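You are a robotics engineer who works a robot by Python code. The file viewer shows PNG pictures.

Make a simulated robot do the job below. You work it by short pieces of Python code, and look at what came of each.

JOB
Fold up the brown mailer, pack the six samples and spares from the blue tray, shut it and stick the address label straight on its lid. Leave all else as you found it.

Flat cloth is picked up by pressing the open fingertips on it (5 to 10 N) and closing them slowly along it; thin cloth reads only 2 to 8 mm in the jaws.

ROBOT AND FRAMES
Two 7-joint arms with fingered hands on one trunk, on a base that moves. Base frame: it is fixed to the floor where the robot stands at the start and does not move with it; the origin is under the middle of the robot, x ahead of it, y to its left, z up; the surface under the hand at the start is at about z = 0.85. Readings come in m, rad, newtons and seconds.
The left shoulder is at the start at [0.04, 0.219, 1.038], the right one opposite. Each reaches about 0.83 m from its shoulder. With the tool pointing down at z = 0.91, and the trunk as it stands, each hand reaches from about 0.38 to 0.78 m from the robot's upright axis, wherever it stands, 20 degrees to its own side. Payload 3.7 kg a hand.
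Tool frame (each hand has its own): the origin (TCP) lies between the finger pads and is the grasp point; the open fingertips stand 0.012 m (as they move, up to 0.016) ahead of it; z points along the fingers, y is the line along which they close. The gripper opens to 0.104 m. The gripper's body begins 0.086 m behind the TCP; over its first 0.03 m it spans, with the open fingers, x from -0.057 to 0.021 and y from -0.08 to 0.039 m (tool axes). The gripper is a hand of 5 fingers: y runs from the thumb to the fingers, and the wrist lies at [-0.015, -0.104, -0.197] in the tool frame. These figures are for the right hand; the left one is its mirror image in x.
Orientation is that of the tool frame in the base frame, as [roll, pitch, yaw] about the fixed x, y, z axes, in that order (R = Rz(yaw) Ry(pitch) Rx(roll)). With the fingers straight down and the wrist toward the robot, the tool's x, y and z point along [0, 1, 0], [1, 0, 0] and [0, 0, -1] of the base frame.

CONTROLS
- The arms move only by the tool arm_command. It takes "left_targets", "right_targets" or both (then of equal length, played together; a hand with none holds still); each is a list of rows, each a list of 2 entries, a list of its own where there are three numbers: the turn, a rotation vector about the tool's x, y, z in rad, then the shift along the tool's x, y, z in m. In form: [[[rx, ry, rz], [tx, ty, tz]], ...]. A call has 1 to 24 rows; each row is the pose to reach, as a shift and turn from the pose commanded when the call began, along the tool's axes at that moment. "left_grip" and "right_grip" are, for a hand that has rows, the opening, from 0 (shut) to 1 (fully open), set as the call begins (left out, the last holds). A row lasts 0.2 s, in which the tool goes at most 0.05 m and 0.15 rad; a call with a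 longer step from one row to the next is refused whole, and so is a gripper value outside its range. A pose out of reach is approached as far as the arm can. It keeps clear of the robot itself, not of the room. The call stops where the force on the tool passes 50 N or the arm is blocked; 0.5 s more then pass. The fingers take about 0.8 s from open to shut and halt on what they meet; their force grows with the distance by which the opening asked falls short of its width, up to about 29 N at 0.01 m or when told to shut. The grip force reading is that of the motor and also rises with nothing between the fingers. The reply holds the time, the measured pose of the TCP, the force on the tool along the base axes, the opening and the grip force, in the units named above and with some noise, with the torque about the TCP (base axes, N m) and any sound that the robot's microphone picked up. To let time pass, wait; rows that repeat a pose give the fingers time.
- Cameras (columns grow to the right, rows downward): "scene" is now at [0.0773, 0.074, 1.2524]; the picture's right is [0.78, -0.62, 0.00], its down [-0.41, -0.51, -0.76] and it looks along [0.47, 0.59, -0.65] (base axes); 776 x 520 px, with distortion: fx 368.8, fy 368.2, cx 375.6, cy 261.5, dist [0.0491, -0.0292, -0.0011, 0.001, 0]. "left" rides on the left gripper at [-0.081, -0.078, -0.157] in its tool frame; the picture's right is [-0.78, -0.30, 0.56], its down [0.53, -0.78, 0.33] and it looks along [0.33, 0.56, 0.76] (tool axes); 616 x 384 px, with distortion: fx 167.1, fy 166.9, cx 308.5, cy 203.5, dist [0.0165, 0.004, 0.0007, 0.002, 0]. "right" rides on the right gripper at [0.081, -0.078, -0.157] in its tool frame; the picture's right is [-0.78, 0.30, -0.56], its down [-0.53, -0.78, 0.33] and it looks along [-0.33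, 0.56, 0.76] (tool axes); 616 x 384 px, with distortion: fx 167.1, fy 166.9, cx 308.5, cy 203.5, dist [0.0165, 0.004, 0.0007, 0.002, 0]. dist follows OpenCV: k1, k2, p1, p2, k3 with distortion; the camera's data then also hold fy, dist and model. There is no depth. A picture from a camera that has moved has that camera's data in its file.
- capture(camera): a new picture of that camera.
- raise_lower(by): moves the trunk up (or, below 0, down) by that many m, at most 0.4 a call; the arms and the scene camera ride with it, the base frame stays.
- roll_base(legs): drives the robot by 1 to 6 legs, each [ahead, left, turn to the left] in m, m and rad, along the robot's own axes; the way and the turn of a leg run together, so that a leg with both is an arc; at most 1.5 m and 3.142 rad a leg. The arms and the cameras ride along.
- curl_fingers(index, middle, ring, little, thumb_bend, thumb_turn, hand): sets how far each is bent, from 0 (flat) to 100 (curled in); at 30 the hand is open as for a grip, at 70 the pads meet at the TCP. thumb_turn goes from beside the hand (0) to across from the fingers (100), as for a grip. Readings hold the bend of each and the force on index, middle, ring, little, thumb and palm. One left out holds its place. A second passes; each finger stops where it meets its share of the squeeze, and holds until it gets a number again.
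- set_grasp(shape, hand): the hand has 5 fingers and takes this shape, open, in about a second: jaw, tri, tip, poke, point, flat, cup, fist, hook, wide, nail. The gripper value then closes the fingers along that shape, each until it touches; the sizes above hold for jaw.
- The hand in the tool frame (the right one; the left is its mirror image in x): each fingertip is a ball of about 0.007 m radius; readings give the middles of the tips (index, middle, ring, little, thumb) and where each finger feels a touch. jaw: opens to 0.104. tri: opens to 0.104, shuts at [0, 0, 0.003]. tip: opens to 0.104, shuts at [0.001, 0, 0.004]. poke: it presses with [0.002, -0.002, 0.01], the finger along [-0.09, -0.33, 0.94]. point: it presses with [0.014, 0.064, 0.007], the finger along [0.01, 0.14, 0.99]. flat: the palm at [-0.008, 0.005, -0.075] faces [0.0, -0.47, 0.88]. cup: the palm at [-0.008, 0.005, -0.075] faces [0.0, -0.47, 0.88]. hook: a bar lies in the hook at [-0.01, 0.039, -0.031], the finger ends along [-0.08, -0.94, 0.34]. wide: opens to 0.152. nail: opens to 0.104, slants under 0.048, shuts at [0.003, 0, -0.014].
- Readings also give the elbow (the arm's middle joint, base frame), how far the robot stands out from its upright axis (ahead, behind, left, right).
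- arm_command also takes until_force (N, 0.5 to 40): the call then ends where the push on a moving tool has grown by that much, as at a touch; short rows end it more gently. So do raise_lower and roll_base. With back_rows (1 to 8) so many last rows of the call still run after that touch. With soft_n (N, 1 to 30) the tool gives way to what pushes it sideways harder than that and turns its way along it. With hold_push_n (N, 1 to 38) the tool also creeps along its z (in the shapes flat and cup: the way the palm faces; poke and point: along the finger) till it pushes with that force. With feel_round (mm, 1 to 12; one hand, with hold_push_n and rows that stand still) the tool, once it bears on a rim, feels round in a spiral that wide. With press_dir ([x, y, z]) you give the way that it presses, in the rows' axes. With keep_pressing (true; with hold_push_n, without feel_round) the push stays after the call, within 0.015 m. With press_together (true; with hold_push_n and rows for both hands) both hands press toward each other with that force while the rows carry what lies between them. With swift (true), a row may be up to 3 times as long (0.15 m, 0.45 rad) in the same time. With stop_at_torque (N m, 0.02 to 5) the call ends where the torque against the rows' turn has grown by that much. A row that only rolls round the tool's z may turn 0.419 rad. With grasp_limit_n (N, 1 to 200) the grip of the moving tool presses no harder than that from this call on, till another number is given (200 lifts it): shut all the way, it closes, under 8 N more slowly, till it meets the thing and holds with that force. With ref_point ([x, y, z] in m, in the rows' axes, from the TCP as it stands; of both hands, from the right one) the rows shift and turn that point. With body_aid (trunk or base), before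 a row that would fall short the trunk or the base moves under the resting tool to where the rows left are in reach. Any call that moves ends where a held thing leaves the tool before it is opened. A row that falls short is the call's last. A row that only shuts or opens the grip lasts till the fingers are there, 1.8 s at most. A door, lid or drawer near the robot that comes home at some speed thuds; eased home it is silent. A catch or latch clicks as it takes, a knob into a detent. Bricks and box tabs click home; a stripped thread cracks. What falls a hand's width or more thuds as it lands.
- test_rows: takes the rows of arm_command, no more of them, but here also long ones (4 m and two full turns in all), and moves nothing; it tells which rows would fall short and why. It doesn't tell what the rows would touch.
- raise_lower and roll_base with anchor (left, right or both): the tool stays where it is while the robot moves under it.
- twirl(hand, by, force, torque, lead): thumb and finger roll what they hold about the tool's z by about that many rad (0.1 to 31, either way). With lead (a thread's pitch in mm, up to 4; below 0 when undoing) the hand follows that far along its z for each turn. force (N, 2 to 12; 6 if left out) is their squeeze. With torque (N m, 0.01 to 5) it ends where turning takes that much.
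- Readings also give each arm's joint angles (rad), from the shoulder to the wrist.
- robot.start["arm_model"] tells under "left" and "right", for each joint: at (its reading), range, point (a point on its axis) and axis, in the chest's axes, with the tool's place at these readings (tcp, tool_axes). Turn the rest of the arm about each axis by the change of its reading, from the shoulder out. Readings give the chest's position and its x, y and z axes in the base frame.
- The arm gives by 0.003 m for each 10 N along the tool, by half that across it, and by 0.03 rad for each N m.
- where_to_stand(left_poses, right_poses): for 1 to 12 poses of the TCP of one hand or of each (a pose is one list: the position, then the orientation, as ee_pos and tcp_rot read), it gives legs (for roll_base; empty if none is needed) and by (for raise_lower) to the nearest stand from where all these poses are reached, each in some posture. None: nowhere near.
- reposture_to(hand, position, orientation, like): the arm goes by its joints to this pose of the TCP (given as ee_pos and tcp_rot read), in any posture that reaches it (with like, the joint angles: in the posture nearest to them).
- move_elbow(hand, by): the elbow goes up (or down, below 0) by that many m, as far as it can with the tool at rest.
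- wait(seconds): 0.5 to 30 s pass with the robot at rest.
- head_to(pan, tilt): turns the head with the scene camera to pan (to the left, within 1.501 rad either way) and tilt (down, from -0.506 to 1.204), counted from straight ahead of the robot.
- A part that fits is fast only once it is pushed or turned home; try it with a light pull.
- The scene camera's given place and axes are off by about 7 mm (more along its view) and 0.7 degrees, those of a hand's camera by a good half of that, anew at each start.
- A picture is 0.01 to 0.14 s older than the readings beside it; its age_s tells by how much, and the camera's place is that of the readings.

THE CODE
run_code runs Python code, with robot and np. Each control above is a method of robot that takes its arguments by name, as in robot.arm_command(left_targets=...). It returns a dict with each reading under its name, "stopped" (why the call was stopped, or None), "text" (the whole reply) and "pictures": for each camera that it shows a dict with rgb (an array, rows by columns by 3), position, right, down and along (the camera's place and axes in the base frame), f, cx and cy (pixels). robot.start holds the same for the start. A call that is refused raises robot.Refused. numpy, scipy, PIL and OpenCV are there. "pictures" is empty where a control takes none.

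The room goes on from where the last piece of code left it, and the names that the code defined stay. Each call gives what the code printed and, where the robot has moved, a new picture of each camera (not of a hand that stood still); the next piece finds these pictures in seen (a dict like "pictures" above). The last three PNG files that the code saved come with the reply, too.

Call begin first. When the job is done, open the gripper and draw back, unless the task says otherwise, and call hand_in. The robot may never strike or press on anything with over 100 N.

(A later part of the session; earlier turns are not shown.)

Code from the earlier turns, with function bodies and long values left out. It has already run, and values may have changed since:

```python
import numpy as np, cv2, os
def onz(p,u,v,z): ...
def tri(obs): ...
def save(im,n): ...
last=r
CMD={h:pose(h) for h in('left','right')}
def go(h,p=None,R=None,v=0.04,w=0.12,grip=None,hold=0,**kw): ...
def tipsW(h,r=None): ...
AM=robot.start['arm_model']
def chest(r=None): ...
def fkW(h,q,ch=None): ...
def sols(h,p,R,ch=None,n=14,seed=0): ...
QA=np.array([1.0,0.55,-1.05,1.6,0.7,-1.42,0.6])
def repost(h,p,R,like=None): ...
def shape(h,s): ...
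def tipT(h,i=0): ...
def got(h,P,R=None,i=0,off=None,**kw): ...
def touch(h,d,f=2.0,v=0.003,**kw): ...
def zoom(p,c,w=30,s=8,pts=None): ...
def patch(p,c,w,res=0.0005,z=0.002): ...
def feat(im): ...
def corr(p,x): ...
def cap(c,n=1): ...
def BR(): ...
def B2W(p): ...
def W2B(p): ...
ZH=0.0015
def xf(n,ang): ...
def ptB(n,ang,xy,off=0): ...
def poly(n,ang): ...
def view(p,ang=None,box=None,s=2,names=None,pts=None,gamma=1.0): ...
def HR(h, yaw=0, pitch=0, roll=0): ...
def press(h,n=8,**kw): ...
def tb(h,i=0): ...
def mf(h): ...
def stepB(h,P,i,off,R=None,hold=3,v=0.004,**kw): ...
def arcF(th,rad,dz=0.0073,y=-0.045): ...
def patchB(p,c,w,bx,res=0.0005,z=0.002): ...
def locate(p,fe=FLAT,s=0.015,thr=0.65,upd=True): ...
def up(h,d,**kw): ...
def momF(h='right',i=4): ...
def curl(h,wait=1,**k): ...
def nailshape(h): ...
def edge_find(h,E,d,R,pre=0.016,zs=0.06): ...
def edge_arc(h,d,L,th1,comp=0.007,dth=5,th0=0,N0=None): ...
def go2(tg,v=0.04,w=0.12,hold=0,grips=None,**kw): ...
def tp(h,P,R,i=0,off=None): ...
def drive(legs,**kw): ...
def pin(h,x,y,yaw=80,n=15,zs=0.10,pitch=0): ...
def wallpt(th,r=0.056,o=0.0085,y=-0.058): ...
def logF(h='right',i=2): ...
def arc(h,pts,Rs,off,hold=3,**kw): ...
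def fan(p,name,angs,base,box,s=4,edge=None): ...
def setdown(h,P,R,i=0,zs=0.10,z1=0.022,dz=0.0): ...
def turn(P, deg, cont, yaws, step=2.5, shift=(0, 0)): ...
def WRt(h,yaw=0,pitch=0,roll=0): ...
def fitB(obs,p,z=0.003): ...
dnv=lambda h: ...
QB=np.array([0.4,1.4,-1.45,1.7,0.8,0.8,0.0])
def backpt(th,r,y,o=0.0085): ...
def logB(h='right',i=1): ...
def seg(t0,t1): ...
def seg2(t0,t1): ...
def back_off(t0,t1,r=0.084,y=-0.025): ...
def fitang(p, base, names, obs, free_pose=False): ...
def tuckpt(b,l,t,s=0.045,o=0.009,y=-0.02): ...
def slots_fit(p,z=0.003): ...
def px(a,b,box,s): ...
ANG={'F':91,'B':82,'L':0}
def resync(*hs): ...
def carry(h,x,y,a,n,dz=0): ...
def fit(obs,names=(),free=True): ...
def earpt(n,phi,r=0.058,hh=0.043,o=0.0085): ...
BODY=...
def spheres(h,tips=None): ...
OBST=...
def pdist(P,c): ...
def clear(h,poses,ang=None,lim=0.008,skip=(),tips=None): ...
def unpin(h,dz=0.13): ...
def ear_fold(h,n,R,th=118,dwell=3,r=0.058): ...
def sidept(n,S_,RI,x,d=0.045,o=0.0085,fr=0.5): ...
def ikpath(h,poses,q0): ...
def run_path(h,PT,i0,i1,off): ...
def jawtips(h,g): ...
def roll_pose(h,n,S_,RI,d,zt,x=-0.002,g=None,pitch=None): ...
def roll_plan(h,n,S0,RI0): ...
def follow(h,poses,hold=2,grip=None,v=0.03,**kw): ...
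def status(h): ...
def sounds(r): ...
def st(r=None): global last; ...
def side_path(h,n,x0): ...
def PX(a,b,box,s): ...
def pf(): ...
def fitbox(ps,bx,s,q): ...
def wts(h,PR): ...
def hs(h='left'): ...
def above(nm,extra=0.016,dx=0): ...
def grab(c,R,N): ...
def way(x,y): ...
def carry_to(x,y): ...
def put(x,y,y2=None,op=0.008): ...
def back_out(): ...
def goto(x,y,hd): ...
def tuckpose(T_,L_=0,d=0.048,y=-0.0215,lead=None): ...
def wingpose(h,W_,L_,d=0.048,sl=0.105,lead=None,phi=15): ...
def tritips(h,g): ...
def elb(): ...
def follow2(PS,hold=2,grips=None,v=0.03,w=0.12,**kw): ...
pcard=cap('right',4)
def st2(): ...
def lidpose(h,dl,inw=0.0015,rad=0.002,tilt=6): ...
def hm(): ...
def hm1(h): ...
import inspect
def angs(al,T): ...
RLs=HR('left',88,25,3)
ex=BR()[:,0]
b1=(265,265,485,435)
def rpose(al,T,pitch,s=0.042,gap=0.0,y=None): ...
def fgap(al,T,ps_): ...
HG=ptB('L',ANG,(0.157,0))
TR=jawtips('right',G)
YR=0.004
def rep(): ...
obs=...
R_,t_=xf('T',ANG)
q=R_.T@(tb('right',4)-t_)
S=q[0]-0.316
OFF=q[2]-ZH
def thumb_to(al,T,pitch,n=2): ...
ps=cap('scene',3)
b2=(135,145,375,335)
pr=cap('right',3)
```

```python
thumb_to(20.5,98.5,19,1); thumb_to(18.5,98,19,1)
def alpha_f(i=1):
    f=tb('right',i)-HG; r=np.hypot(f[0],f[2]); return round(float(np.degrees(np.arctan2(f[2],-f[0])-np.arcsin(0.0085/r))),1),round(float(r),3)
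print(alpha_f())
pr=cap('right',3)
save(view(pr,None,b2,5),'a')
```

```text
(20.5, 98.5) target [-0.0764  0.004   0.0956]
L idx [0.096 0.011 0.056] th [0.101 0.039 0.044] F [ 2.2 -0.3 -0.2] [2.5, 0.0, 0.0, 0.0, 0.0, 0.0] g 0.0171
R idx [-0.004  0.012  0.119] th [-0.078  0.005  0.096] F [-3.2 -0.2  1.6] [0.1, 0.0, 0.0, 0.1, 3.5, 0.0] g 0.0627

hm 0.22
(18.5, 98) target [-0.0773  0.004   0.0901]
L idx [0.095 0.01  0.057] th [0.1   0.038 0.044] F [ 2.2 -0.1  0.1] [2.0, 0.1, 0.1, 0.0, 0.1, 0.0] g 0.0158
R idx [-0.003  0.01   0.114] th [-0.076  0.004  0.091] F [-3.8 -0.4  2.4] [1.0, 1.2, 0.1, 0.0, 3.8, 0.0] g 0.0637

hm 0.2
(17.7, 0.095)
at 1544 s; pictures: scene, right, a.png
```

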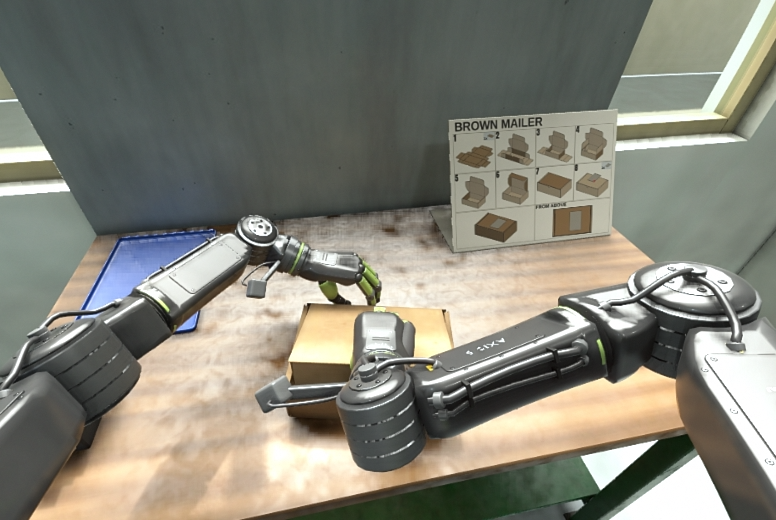

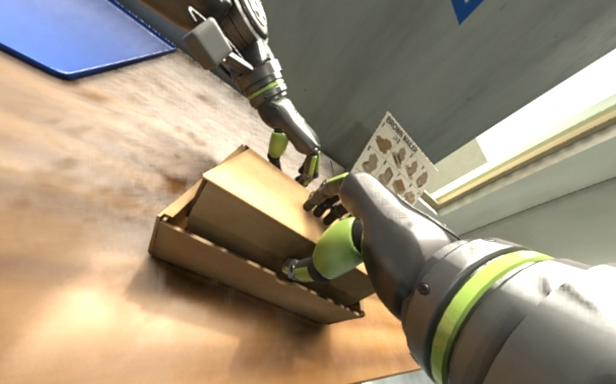

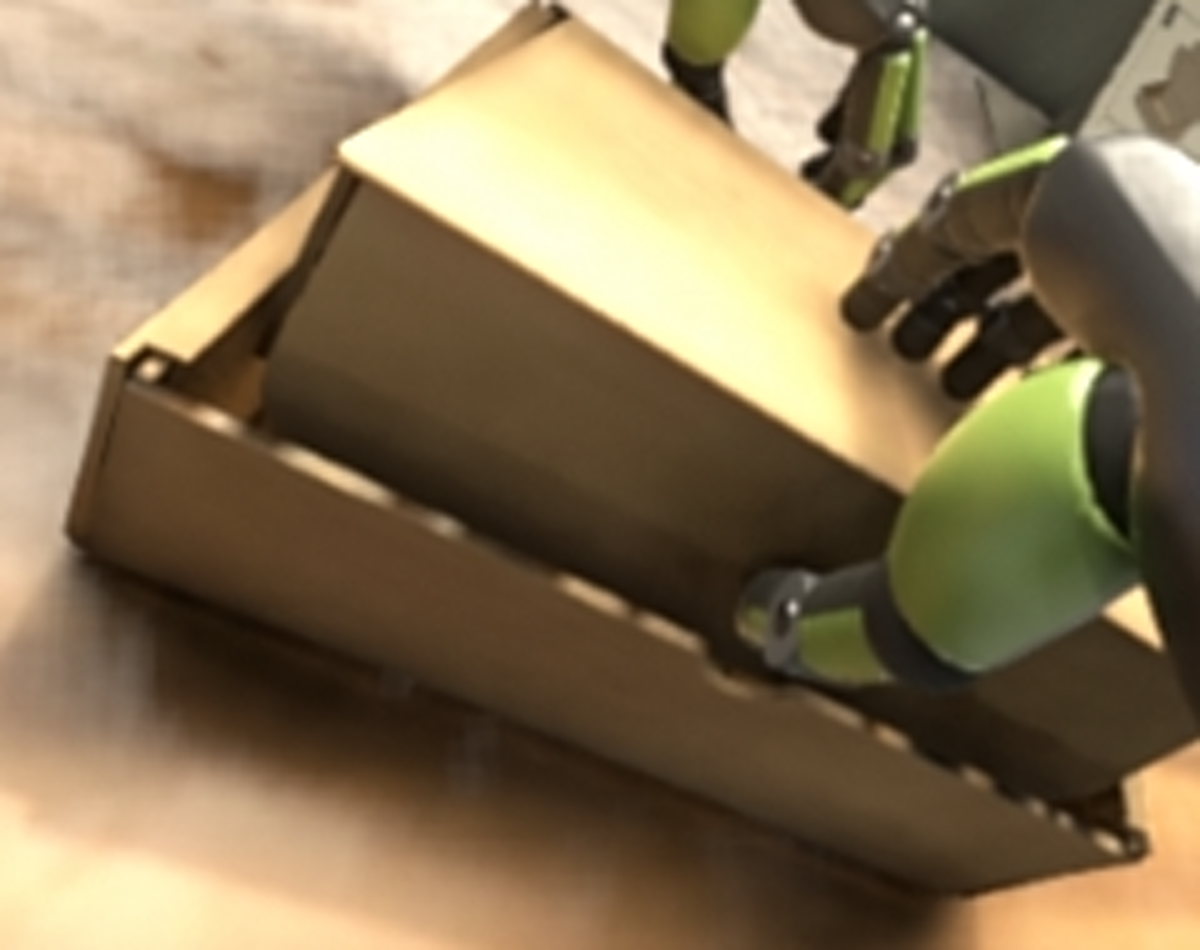

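```python
def fpose(al,r,pitch,y=None):
    c=B2W(ptB('L',angs(al,90),(0.157+r,YR-0.011 if y is None else y),-0.0085)); R=HR('right',0,pitch)
    return (c-R@TR[1],R)
follow('right',[fpose(17.5,0.112,16),fpose(17,0.13,12)],hold=2,v=0.005); st2(); print(alpha_f(),hm1('right'))
for al in (12,7,3):
    follow('right',[fpose(al,0.135,10)],hold=3,v=0.004); st2(); print(alpha_f(),hm1('right'))
pr=cap('right',3)
save(view(pr,None,(125,135,385,345),4),'a')
```

```text
!! 1545.0 {'stopped in row 5 (right hand)': 'the held thing left the tool; the commanded pose is now the measured one'}
L idx [0.095 0.012 0.057] th [0.1   0.04  0.044] F [ 0.3  0.5 -0.3] [0.1, 0.0, 0.0, 0.0, 0.0, 0.0] g 0.0165
R idx [-0.014  0.012  0.118] th [-0.089  0.006  0.096] F [ 0.5 -0.2 -0.7] [0.1, 0.0, 0.0, 0.1, 0.1, 0.0] g 0.0629
stopped in row 5 (right hand): the held thing left the tool; the commanded pose is now the measured one
(17.6, 0.107) -0.07
L idx [0.095 0.011 0.057] th [0.1   0.039 0.044] F [-0.1  0.4  0.3] [0.0, 0.1, 0.1, 0.0, 0.0, 0.0] g 0.0165
R idx [-0.046  0.008  0.114] th [-0.123  0.002  0.101] F [ 1.3 -0.1  2. ] [0.1, 2.5, 0.1, 0.0, 0.1, 0.0] g 0.0633

(12.0, 0.136) 0.27
L idx [0.095 0.011 0.057] th [0.1   0.04  0.044] F [ 0.6 -0.3 -0. ] [0.0, 0.0, 0.1, 0.1, 0.0, 0.0] g 0.0165
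R idx [-0.048  0.01   0.101] th [-0.125  0.003  0.088] F [ 0.  -0.2  0.3] [0.0, 0.6, 0.0, 0.0, 0.0, 0.1] g 0.0635

(6.5, 0.135) 0.03
L idx [0.094 0.011 0.057] th [0.1   0.039 0.044] F [ 0.3 -0.1 -0.1] [0.0, 0.0, 0.0, 0.1, 0.1, 0.0] g 0.0165
R idx [-0.048  0.009  0.092] th [-0.125  0.003  0.078] F [0.1 0.5 2.2] [0.1, 1.9, 0.0, 0.0, 0.1, 0.0] g 0.0635

(2.5, 0.134) 0.29
at 1550 s; pictures: scene, right, a.png
```

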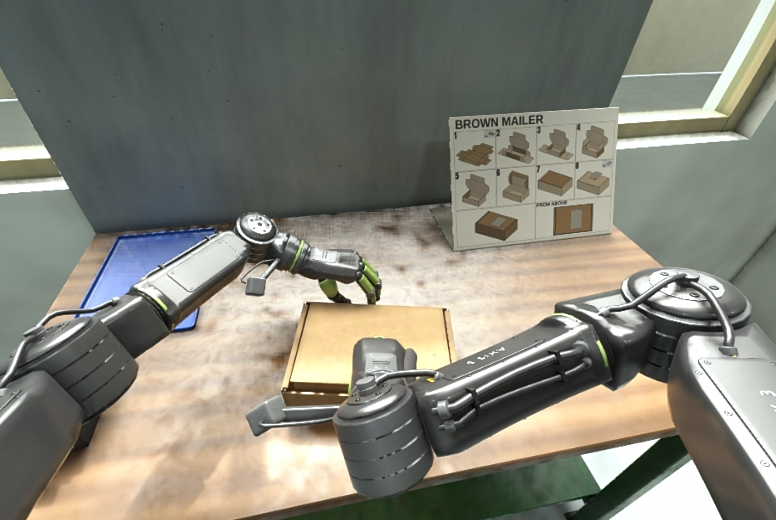

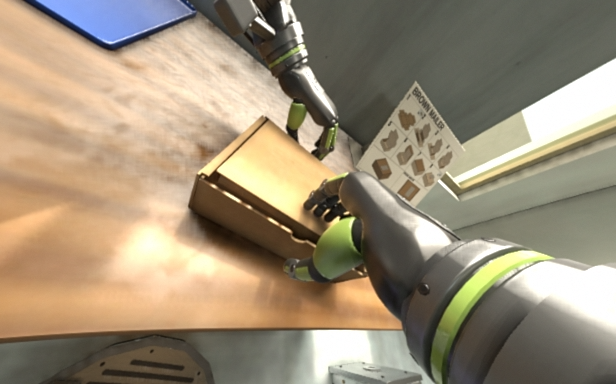

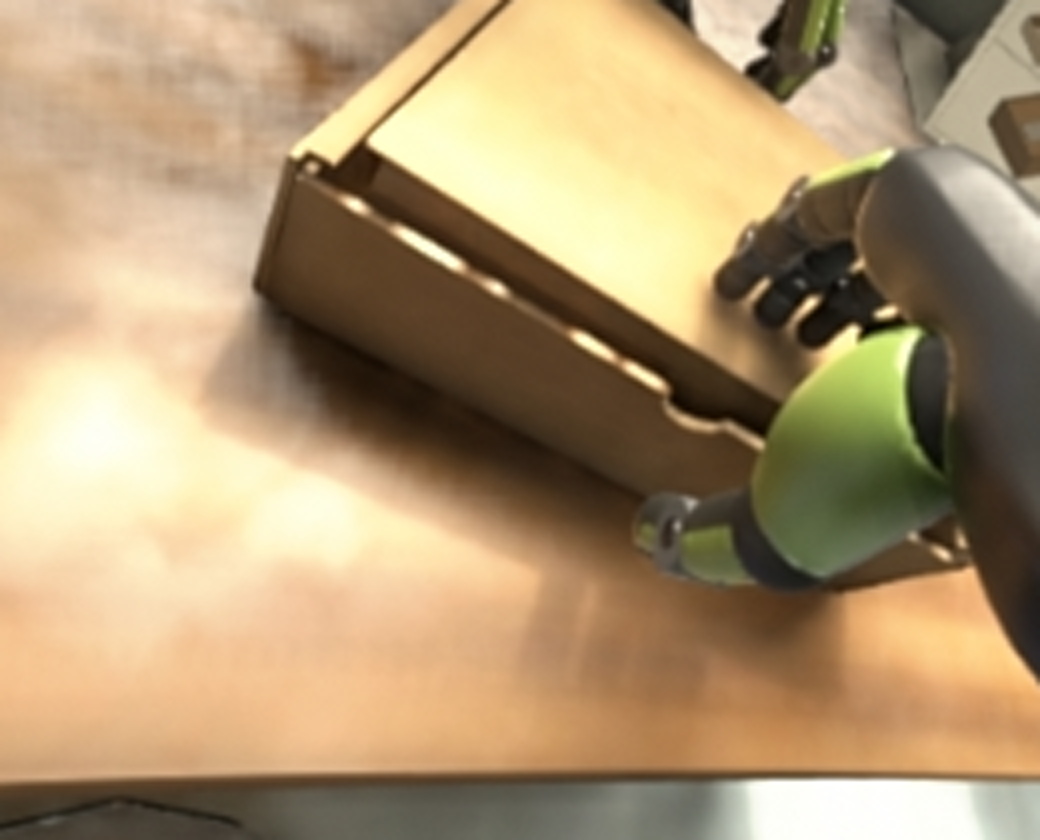

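```python
for al in (1,0,-1,-2,-3):
    follow('right',[fpose(al,0.135,10)],hold=4,v=0.003); print(al,alpha_f(),hm1('right'),mf('right').round(1),last['right_finger forces'],tb('right',1).round(4))
    if mf('right')[2]>7: break
pr=cap('right',3)
save(view(pr,None,(125,105,385,315),4),'a')
```

```text
1 (1.8, 0.134) 0.27 [ 0.2 -0.   1.9] [0.0, 1.7, 0.0, 0.1, 0.0, 0.0] [-0.0481 -0.01    0.0892]
0 (0.3, 0.135) 0.35 [0.5 0.2 2. ] [0.0, 0.8, 0.0, 0.0, 0.0, 0.0] [-0.0498 -0.008   0.0857]
-1 (-0.6, 0.135) 0.22 [-0.6 -0.   1.5] [0.0, 1.1, 0.0, 0.0, 0.1, 0.1] [-0.0491 -0.0102  0.0835]
-2 (-1.1, 0.134) 0.35 [-0.7 -0.6  2.7] [0.0, 3.5, 0.0, 0.1, 0.0, 0.0] [-0.0489 -0.0079  0.0822]
-3 (-1.3, 0.136) 0.89 [-0.8 -0.6  6.6] [0.1, 6.6, 0.1, 0.1, 0.0, 0.1] [-0.0508 -0.0098  0.0819]
at 1556 s; pictures: scene, right, a.png
```

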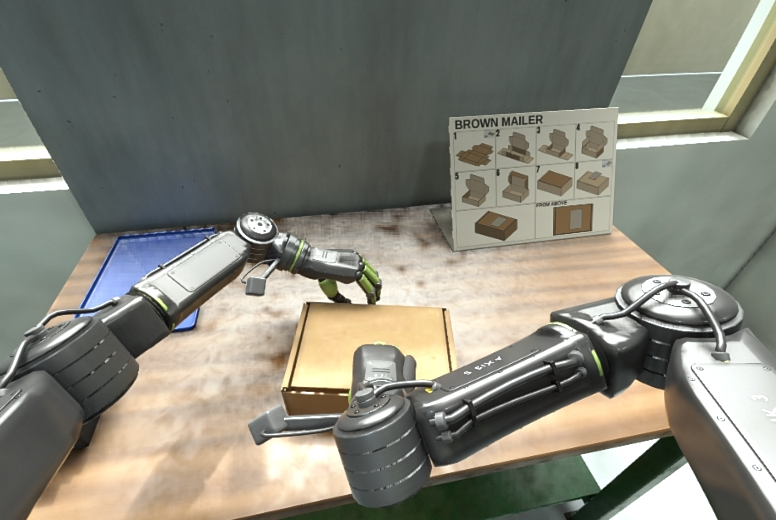

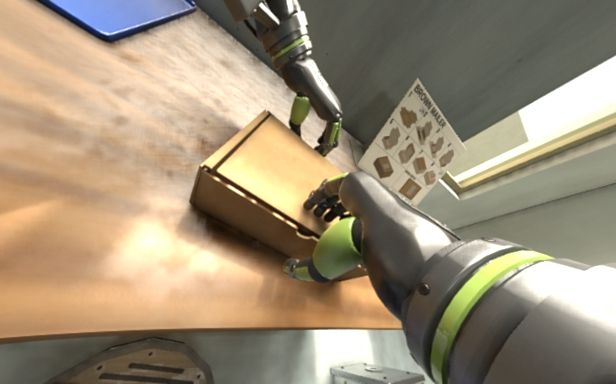

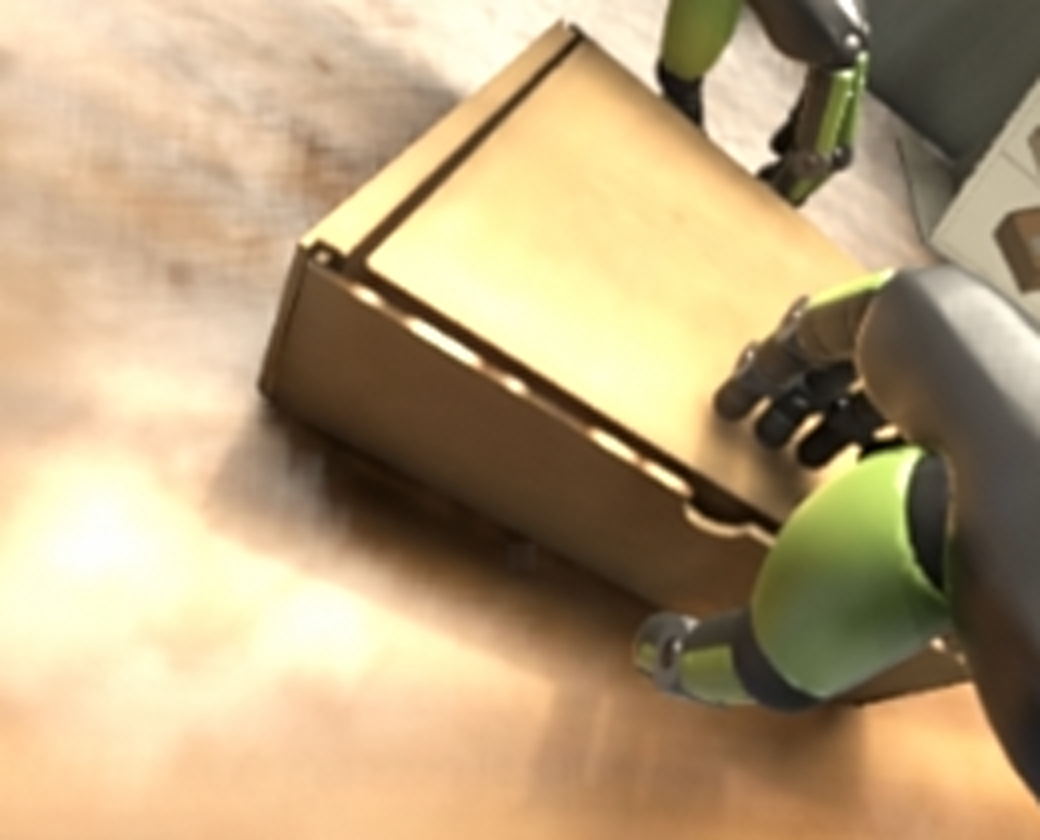

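```python
st(robot.wait(seconds=10)); print(mf('right').round(1))
for al in (-1,0,1,2,4,8):
    follow('right',[fpose(al,0.135,10)],hold=4,v=0.003); print(al,alpha_f(),mf('right').round(1),last['right_finger forces'])
st(robot.wait(seconds=3))
pr=cap('right',3)
save(view(pr,None,(125,125,385,335),4),'a')
```

```text
[-1.7 -1.4  6.9]
-1 (-1.0, 0.137) [0.1 0.  0.1] [0.0, 0.0, 0.0, 0.0, 0.0, 0.0]
0 (-0.2, 0.136) [-0.1 -0.2  0.2] [0.1, 0.1, 0.1, 0.0, 0.1, 0.0]
1 (1.3, 0.137) [-0.2  0.   0. ] [0.1, 0.1, 0.1, 0.0, 0.0, 0.0]
2 (2.2, 0.136) [-0.1 -0.2 -0.2] [0.1, 0.1, 0.1, 0.0, 0.1, 0.1]
4 (3.6, 0.137) [-0.1  0.1  0. ] [0.0, 0.0, 0.1, 0.0, 0.1, 0.1]
8 (7.8, 0.137) [-0.1  0.1 -0.1] [0.0, 0.0, 0.0, 0.0, 0.0, 0.1]
at 1577 s; pictures: scene, right, a.png
```

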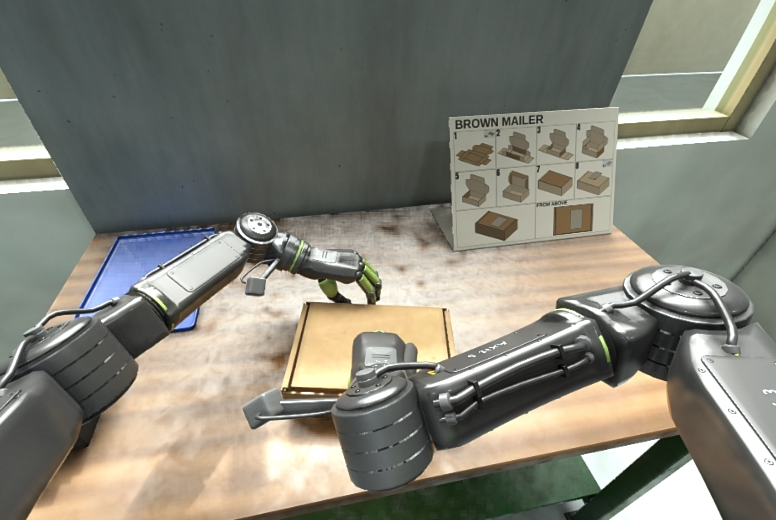

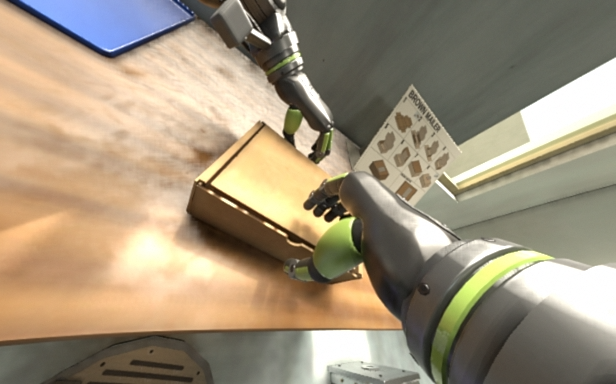

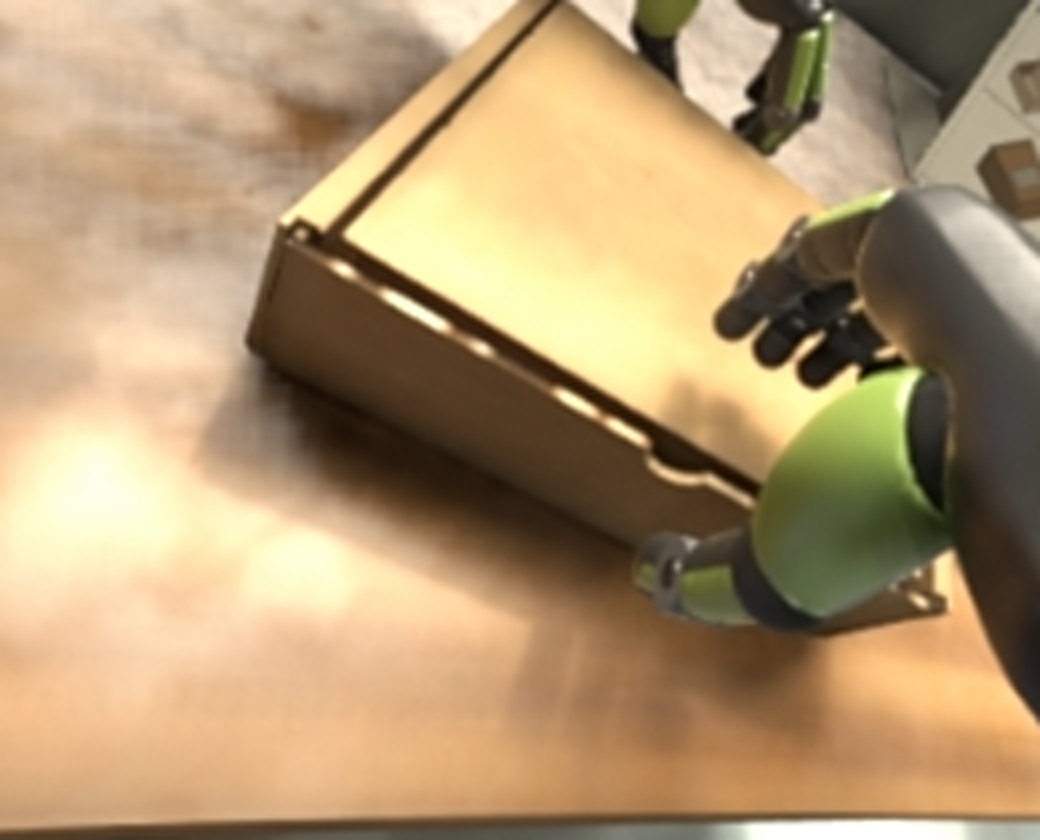

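```python
follow('right',[(CMD['right'][0]+[0,0,0.06],CMD['right'][1]),(B2W([0.0,-0.14,0.2]),HR('right',20,15)),(B2W([0.03,-0.27,0.2]),HR('right',50,25))])
follow('left',[(CMD['left'][0]+ex*0.012,RLs),(CMD['left'][0]+ex*0.012+BR()@[0,0.03,0.09],HR('left',80,25,3)),(B2W([0.03,0.25,0.22]),HR('left',50,25))])
ps=cap('scene',3)
save(view(ps,None,b1,6),'a'); save(view(pcard,None,(300,0,616,190),5),'b'); save(view(ps,None,(440,95,630,260),7),'c')
```

```text
at 1584 s; pictures: scene, right, left, a.png, b.png, c.png
```

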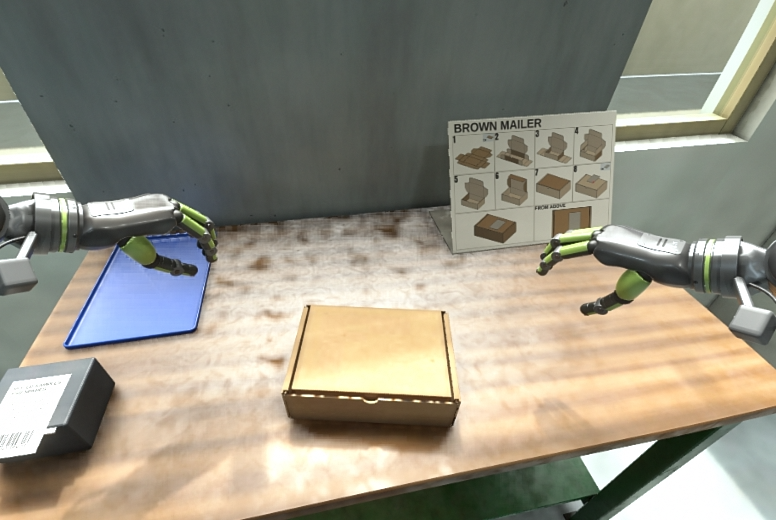

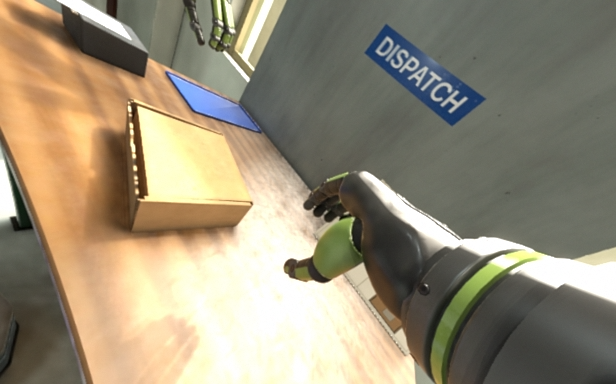

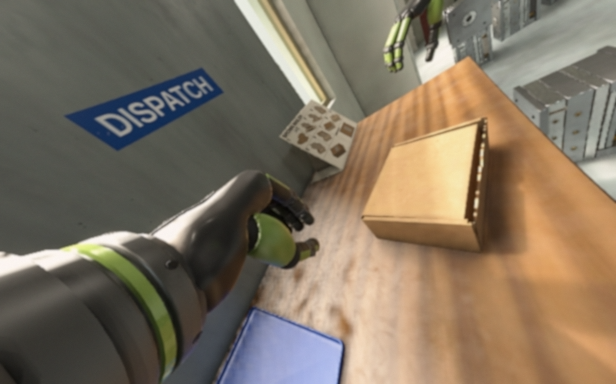

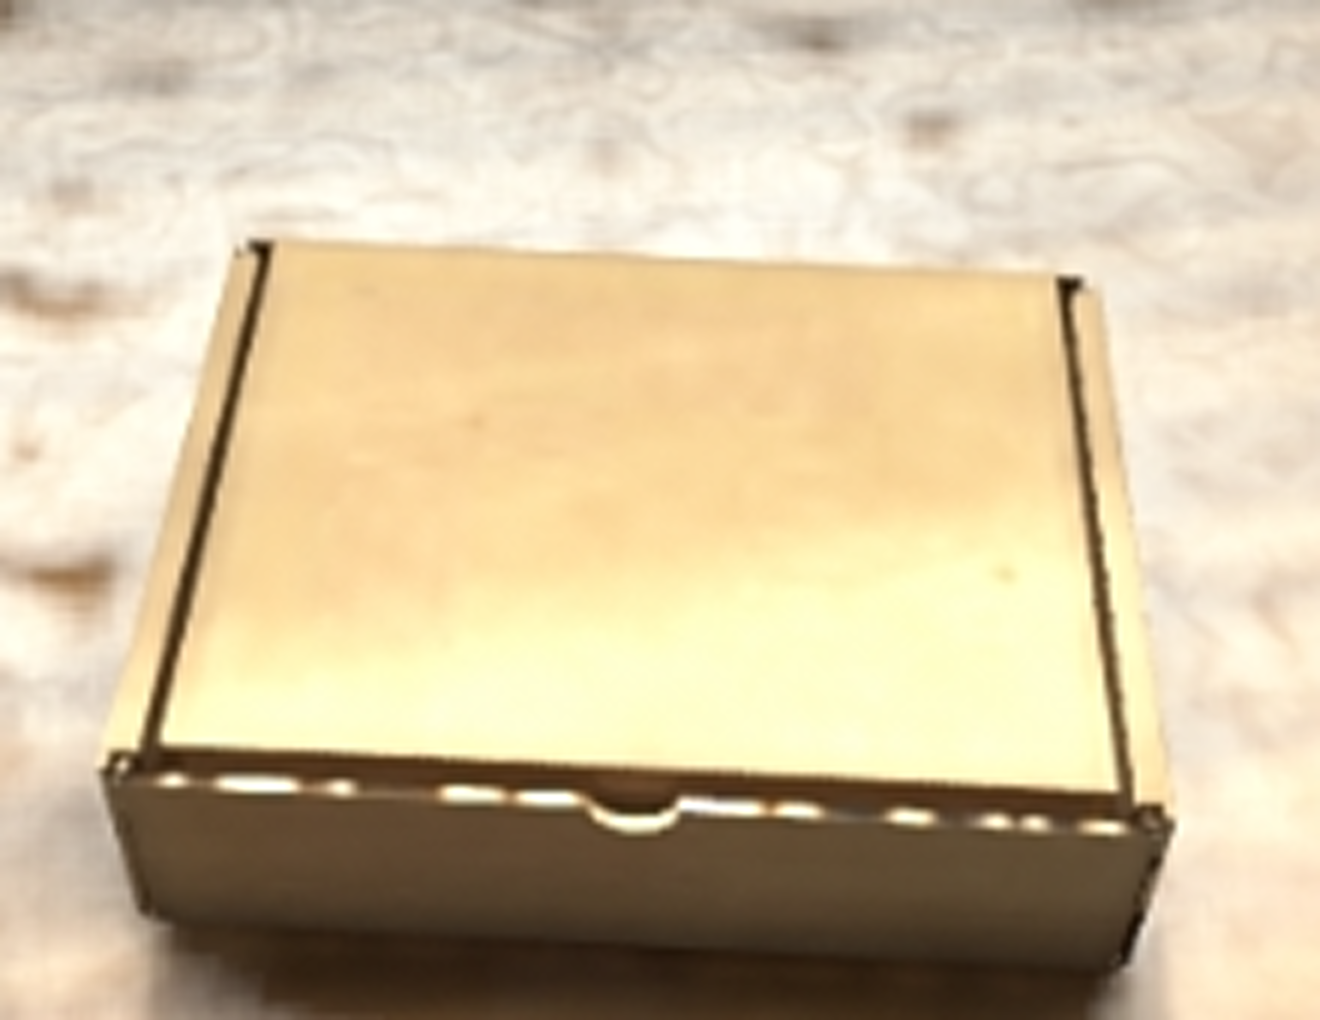

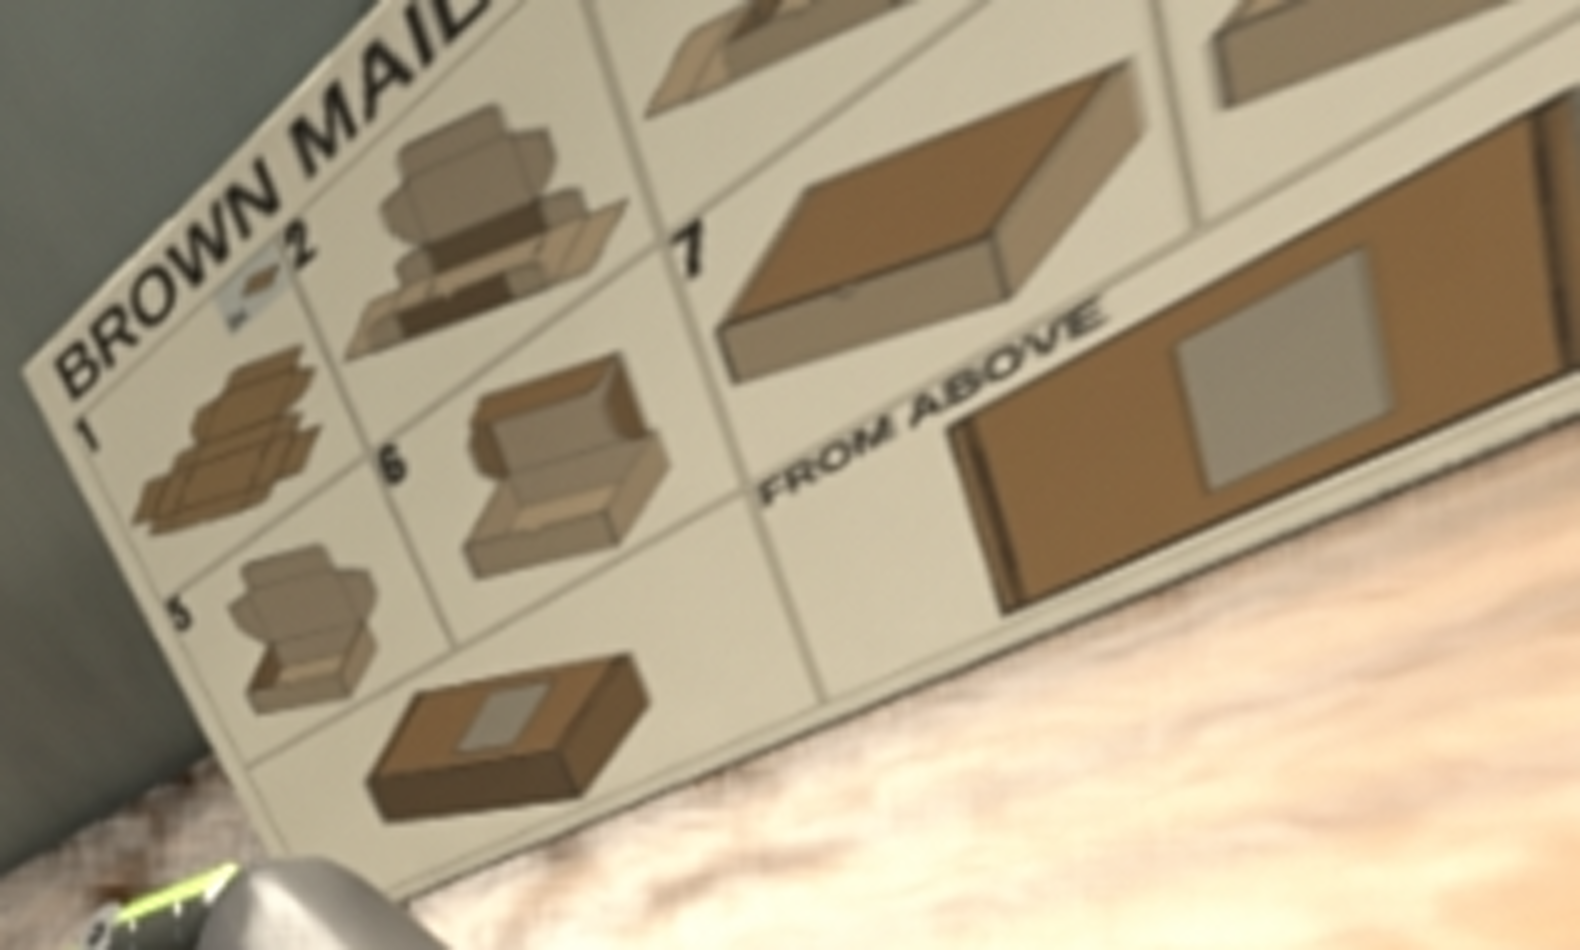

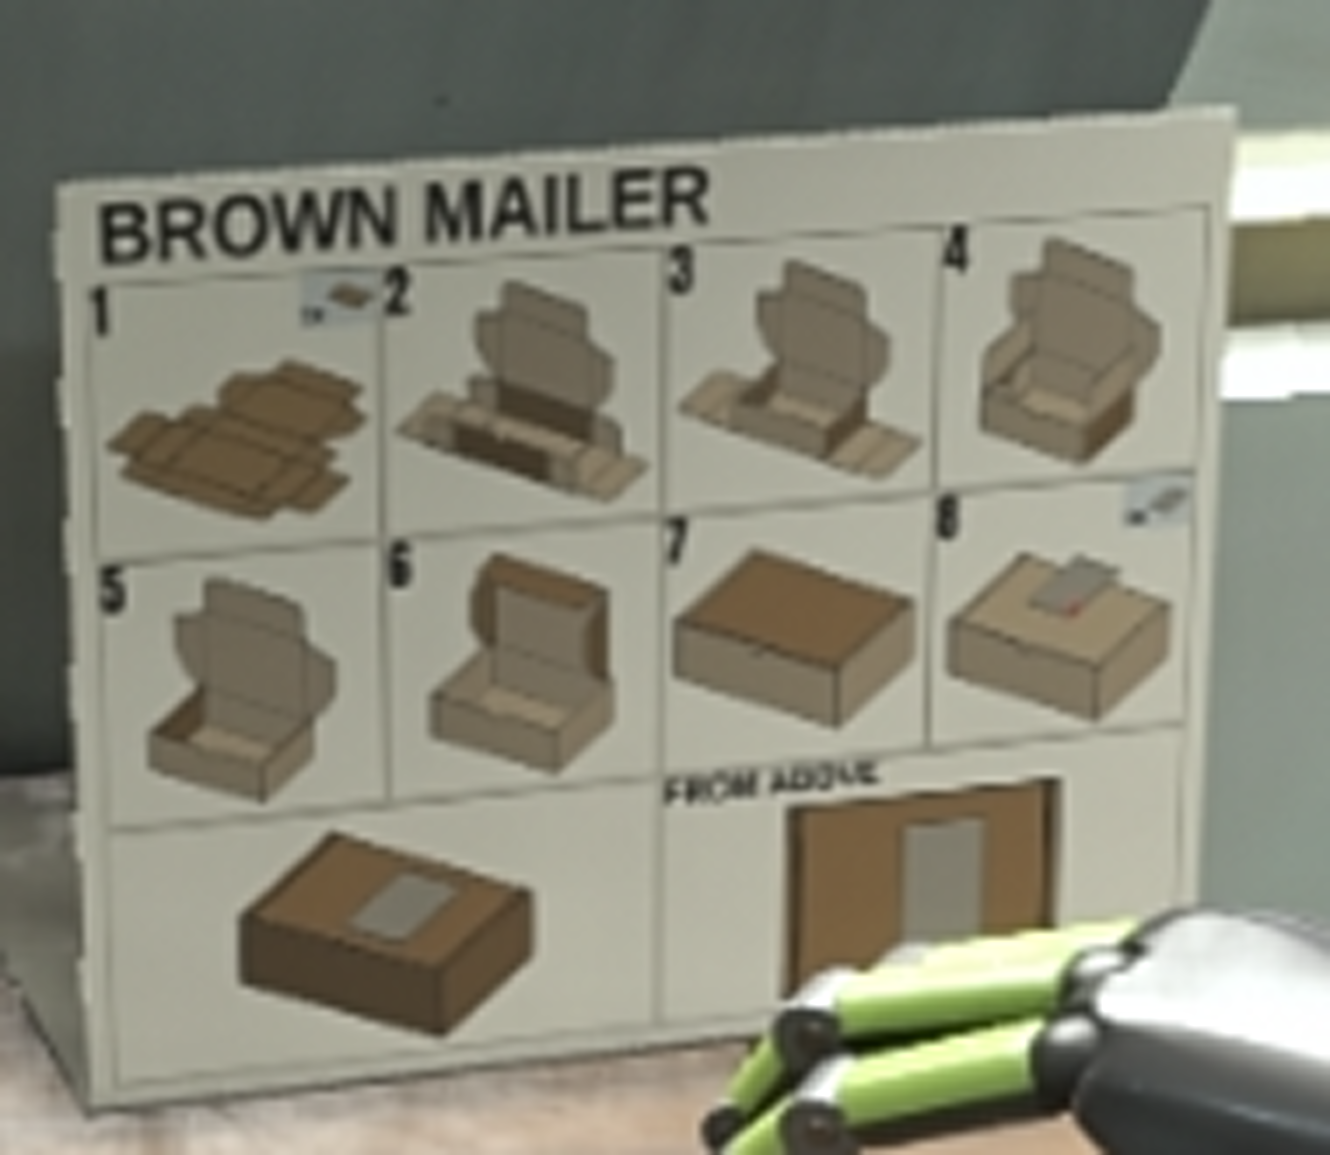

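```python
bc=(300,0,616,190)
src=np.float32([PX(*u,bc,5) for u in [(968,420),(1535,110),(1568,372),(1022,608)]]); dst=np.float32([(0.083,0.115),(0.083,-0.115),(-0.083,-0.115),(-0.083,0.115)])
Hm=cv2.getPerspectiveTransform(src,dst)
print(cv2.perspectiveTransform(np.float32([[PX(*u,bc,5) for u in [(1175,345),(1368,245),(1397,410),(1210,495)]]]),Hm).round(4))
ANG.update(angs(-1,88))
obs=[(ps,'F',(-0.082,0.1225),PX(152,915,b1,6)),(ps,'F',(-0.082,-0.1225),PX(1117,965,b1,6)),
(ps,'F',(-0.158,0.1225),PX(110,775,b1,6)),(ps,'F',(-0.158,-0.1225),PX(1162,830,b1,6)),
(ps,'L',(0.316,0.114),PX(162,742,b1,6)),(ps,'L',(0.316,-0.114),PX(1120,790,b1,6)),(ps,'L',(0.157,0.114),PX(272,242,b1,6)),(ps,'L',(0.157,-0.114),PX(1057,277,b1,6))]
fit(obs,['F','B','L']); print('alpha',180-ANG['B']-ANG['L'])
st(robot.head_to(pan=0.75,tilt=0.7))
go('left',B2W([-0.02,0.33,0.27]),HR('left',20,25))
ps=cap('scene',3); pl=cap('left',3); save(view(ps,None,None,2),'a'); save(view(pl,None,None,2),'b')
```

```text
[[[ 0.0578  0.0196]
  [ 0.0566 -0.0568]
  [-0.0585 -0.057 ]
  [-0.0594  0.0193]]]
pose -0.0415 -0.0948 -13.93 {'F': 86.9, 'B': 88.3, 'L': 92.4} [ 1.4  0.4 -1.4  0.1  0.9  0.4 -0.7 -0.1  0.2 -0.1 -1.  -0.3  1.3  0.7 -0.7  0.6]
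alpha -0.7017899545697617
  L p [0.0169 0.2295 0.2711] F [ 0.2 -0.6 -0.2] gap 0.0165 ff [0.0, 0.1, 0.0, 0.1, 0.0, 0.0]
at 1588 s; pictures: scene, left, a.png, b.png
```

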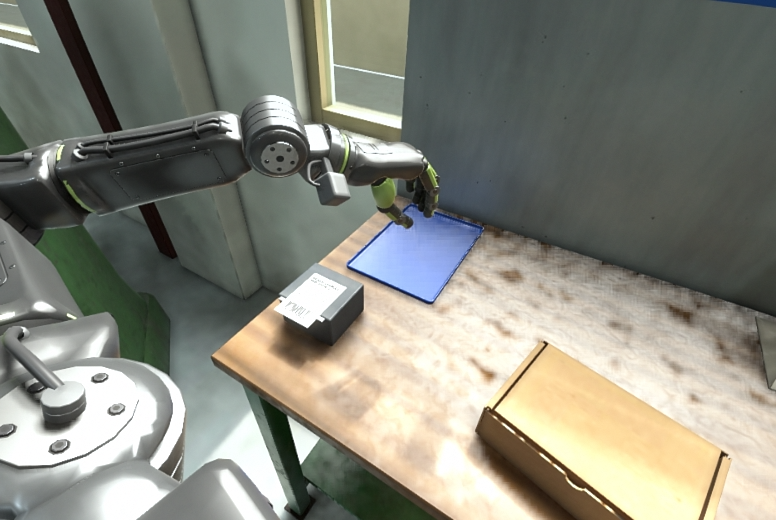

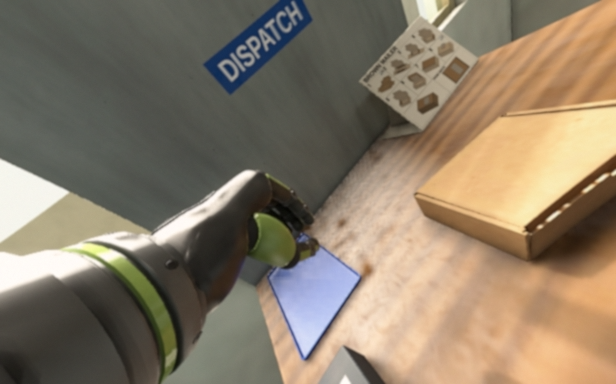

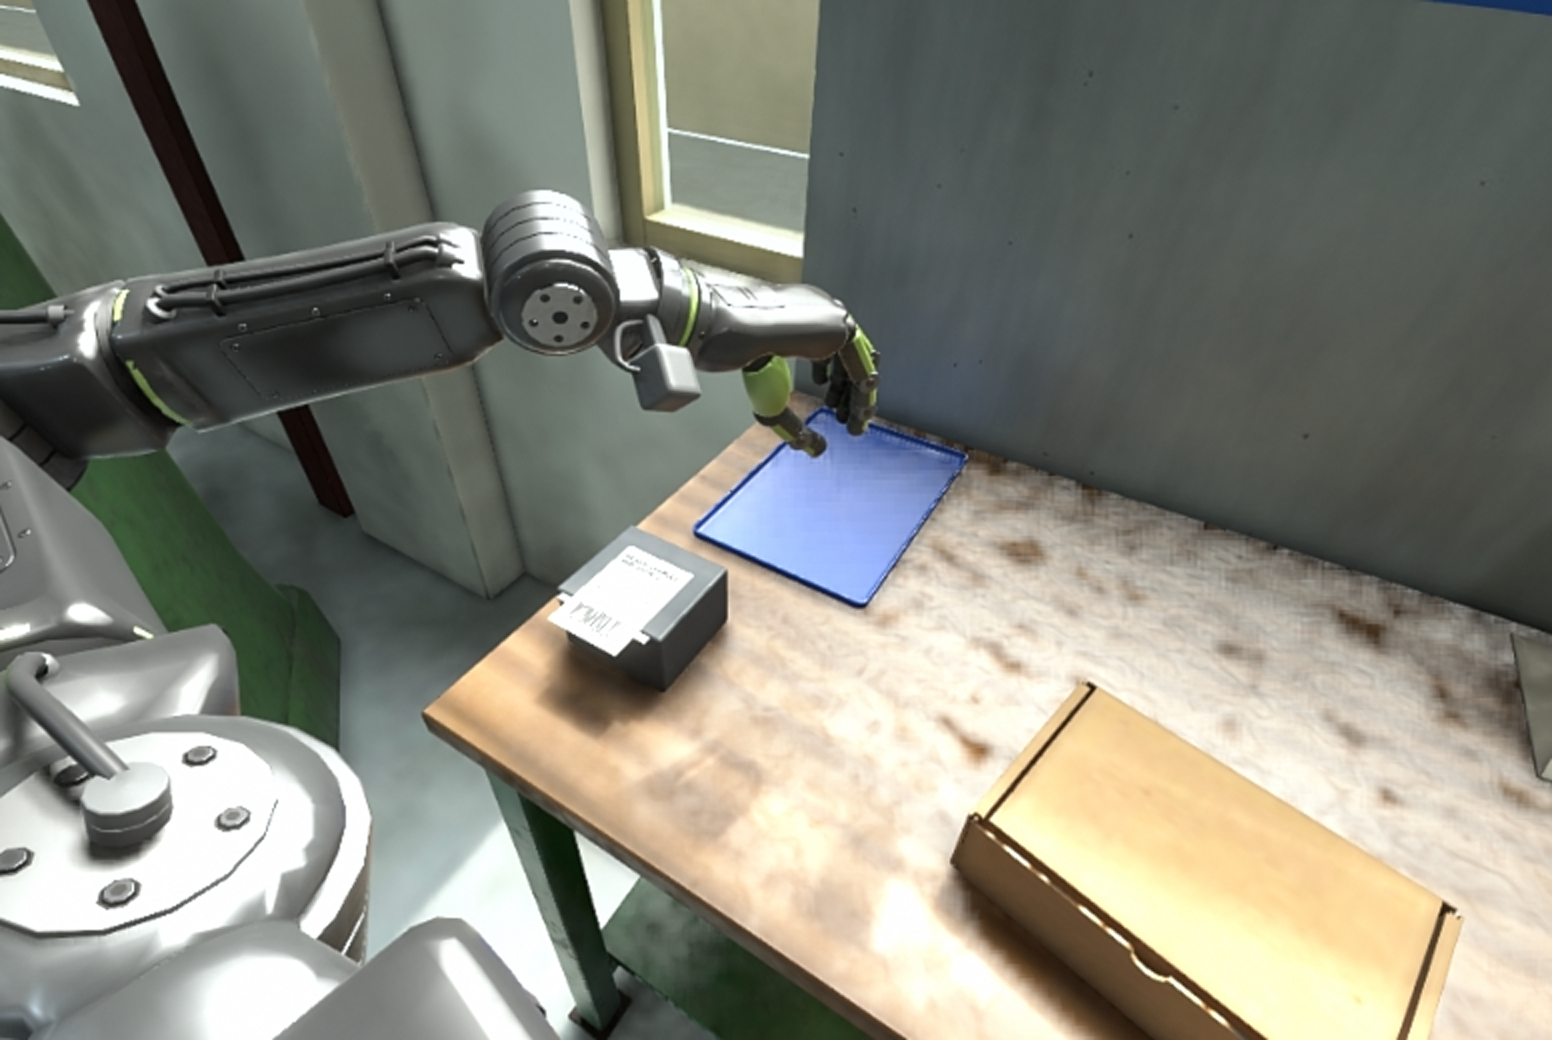

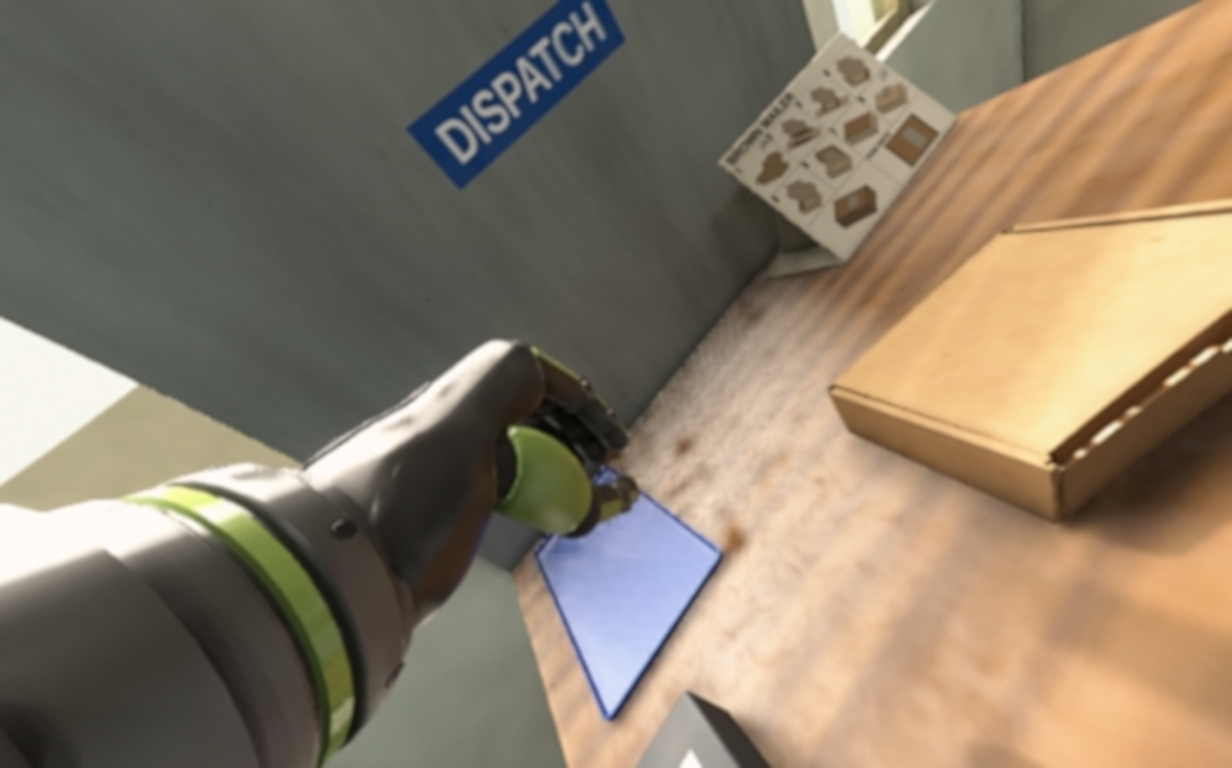

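```python
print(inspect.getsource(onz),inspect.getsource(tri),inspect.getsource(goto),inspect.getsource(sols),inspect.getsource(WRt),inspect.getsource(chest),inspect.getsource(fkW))
for u in [(245,298),(168,370),(120,400),(310,515),(175,258)]: print(u,onz(ps,u,-0.85))
print(QA,QB,BODY,OBST)
print(AM['left']['range'])
psL=ps
save(view(ps,None,(265,250,375,355),10),'a')
```

```text
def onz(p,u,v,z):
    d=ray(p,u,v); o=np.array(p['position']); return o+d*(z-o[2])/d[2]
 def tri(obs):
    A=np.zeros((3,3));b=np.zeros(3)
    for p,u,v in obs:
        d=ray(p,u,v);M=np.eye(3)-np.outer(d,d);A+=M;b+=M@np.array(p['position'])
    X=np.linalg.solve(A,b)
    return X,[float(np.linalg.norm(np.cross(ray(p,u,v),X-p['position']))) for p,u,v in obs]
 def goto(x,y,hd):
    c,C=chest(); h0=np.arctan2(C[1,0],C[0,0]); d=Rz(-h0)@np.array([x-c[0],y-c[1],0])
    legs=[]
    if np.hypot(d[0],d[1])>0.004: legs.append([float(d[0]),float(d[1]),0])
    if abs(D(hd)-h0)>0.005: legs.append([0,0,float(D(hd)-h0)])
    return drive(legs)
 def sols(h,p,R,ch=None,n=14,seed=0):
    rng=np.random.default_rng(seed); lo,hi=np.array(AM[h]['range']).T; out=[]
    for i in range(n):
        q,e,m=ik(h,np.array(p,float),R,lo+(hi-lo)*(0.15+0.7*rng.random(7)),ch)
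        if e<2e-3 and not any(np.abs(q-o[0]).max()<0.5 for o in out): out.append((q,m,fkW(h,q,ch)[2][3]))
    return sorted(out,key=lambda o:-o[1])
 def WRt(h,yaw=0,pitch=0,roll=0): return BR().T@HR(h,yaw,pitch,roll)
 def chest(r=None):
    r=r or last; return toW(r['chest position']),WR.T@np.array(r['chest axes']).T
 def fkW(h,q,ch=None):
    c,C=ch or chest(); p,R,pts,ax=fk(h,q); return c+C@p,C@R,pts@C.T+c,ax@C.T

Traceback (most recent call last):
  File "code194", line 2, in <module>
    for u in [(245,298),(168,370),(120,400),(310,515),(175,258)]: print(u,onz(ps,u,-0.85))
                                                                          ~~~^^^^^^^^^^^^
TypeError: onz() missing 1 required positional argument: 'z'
at 1588 s; pictures: none, as the robot has not moved
```

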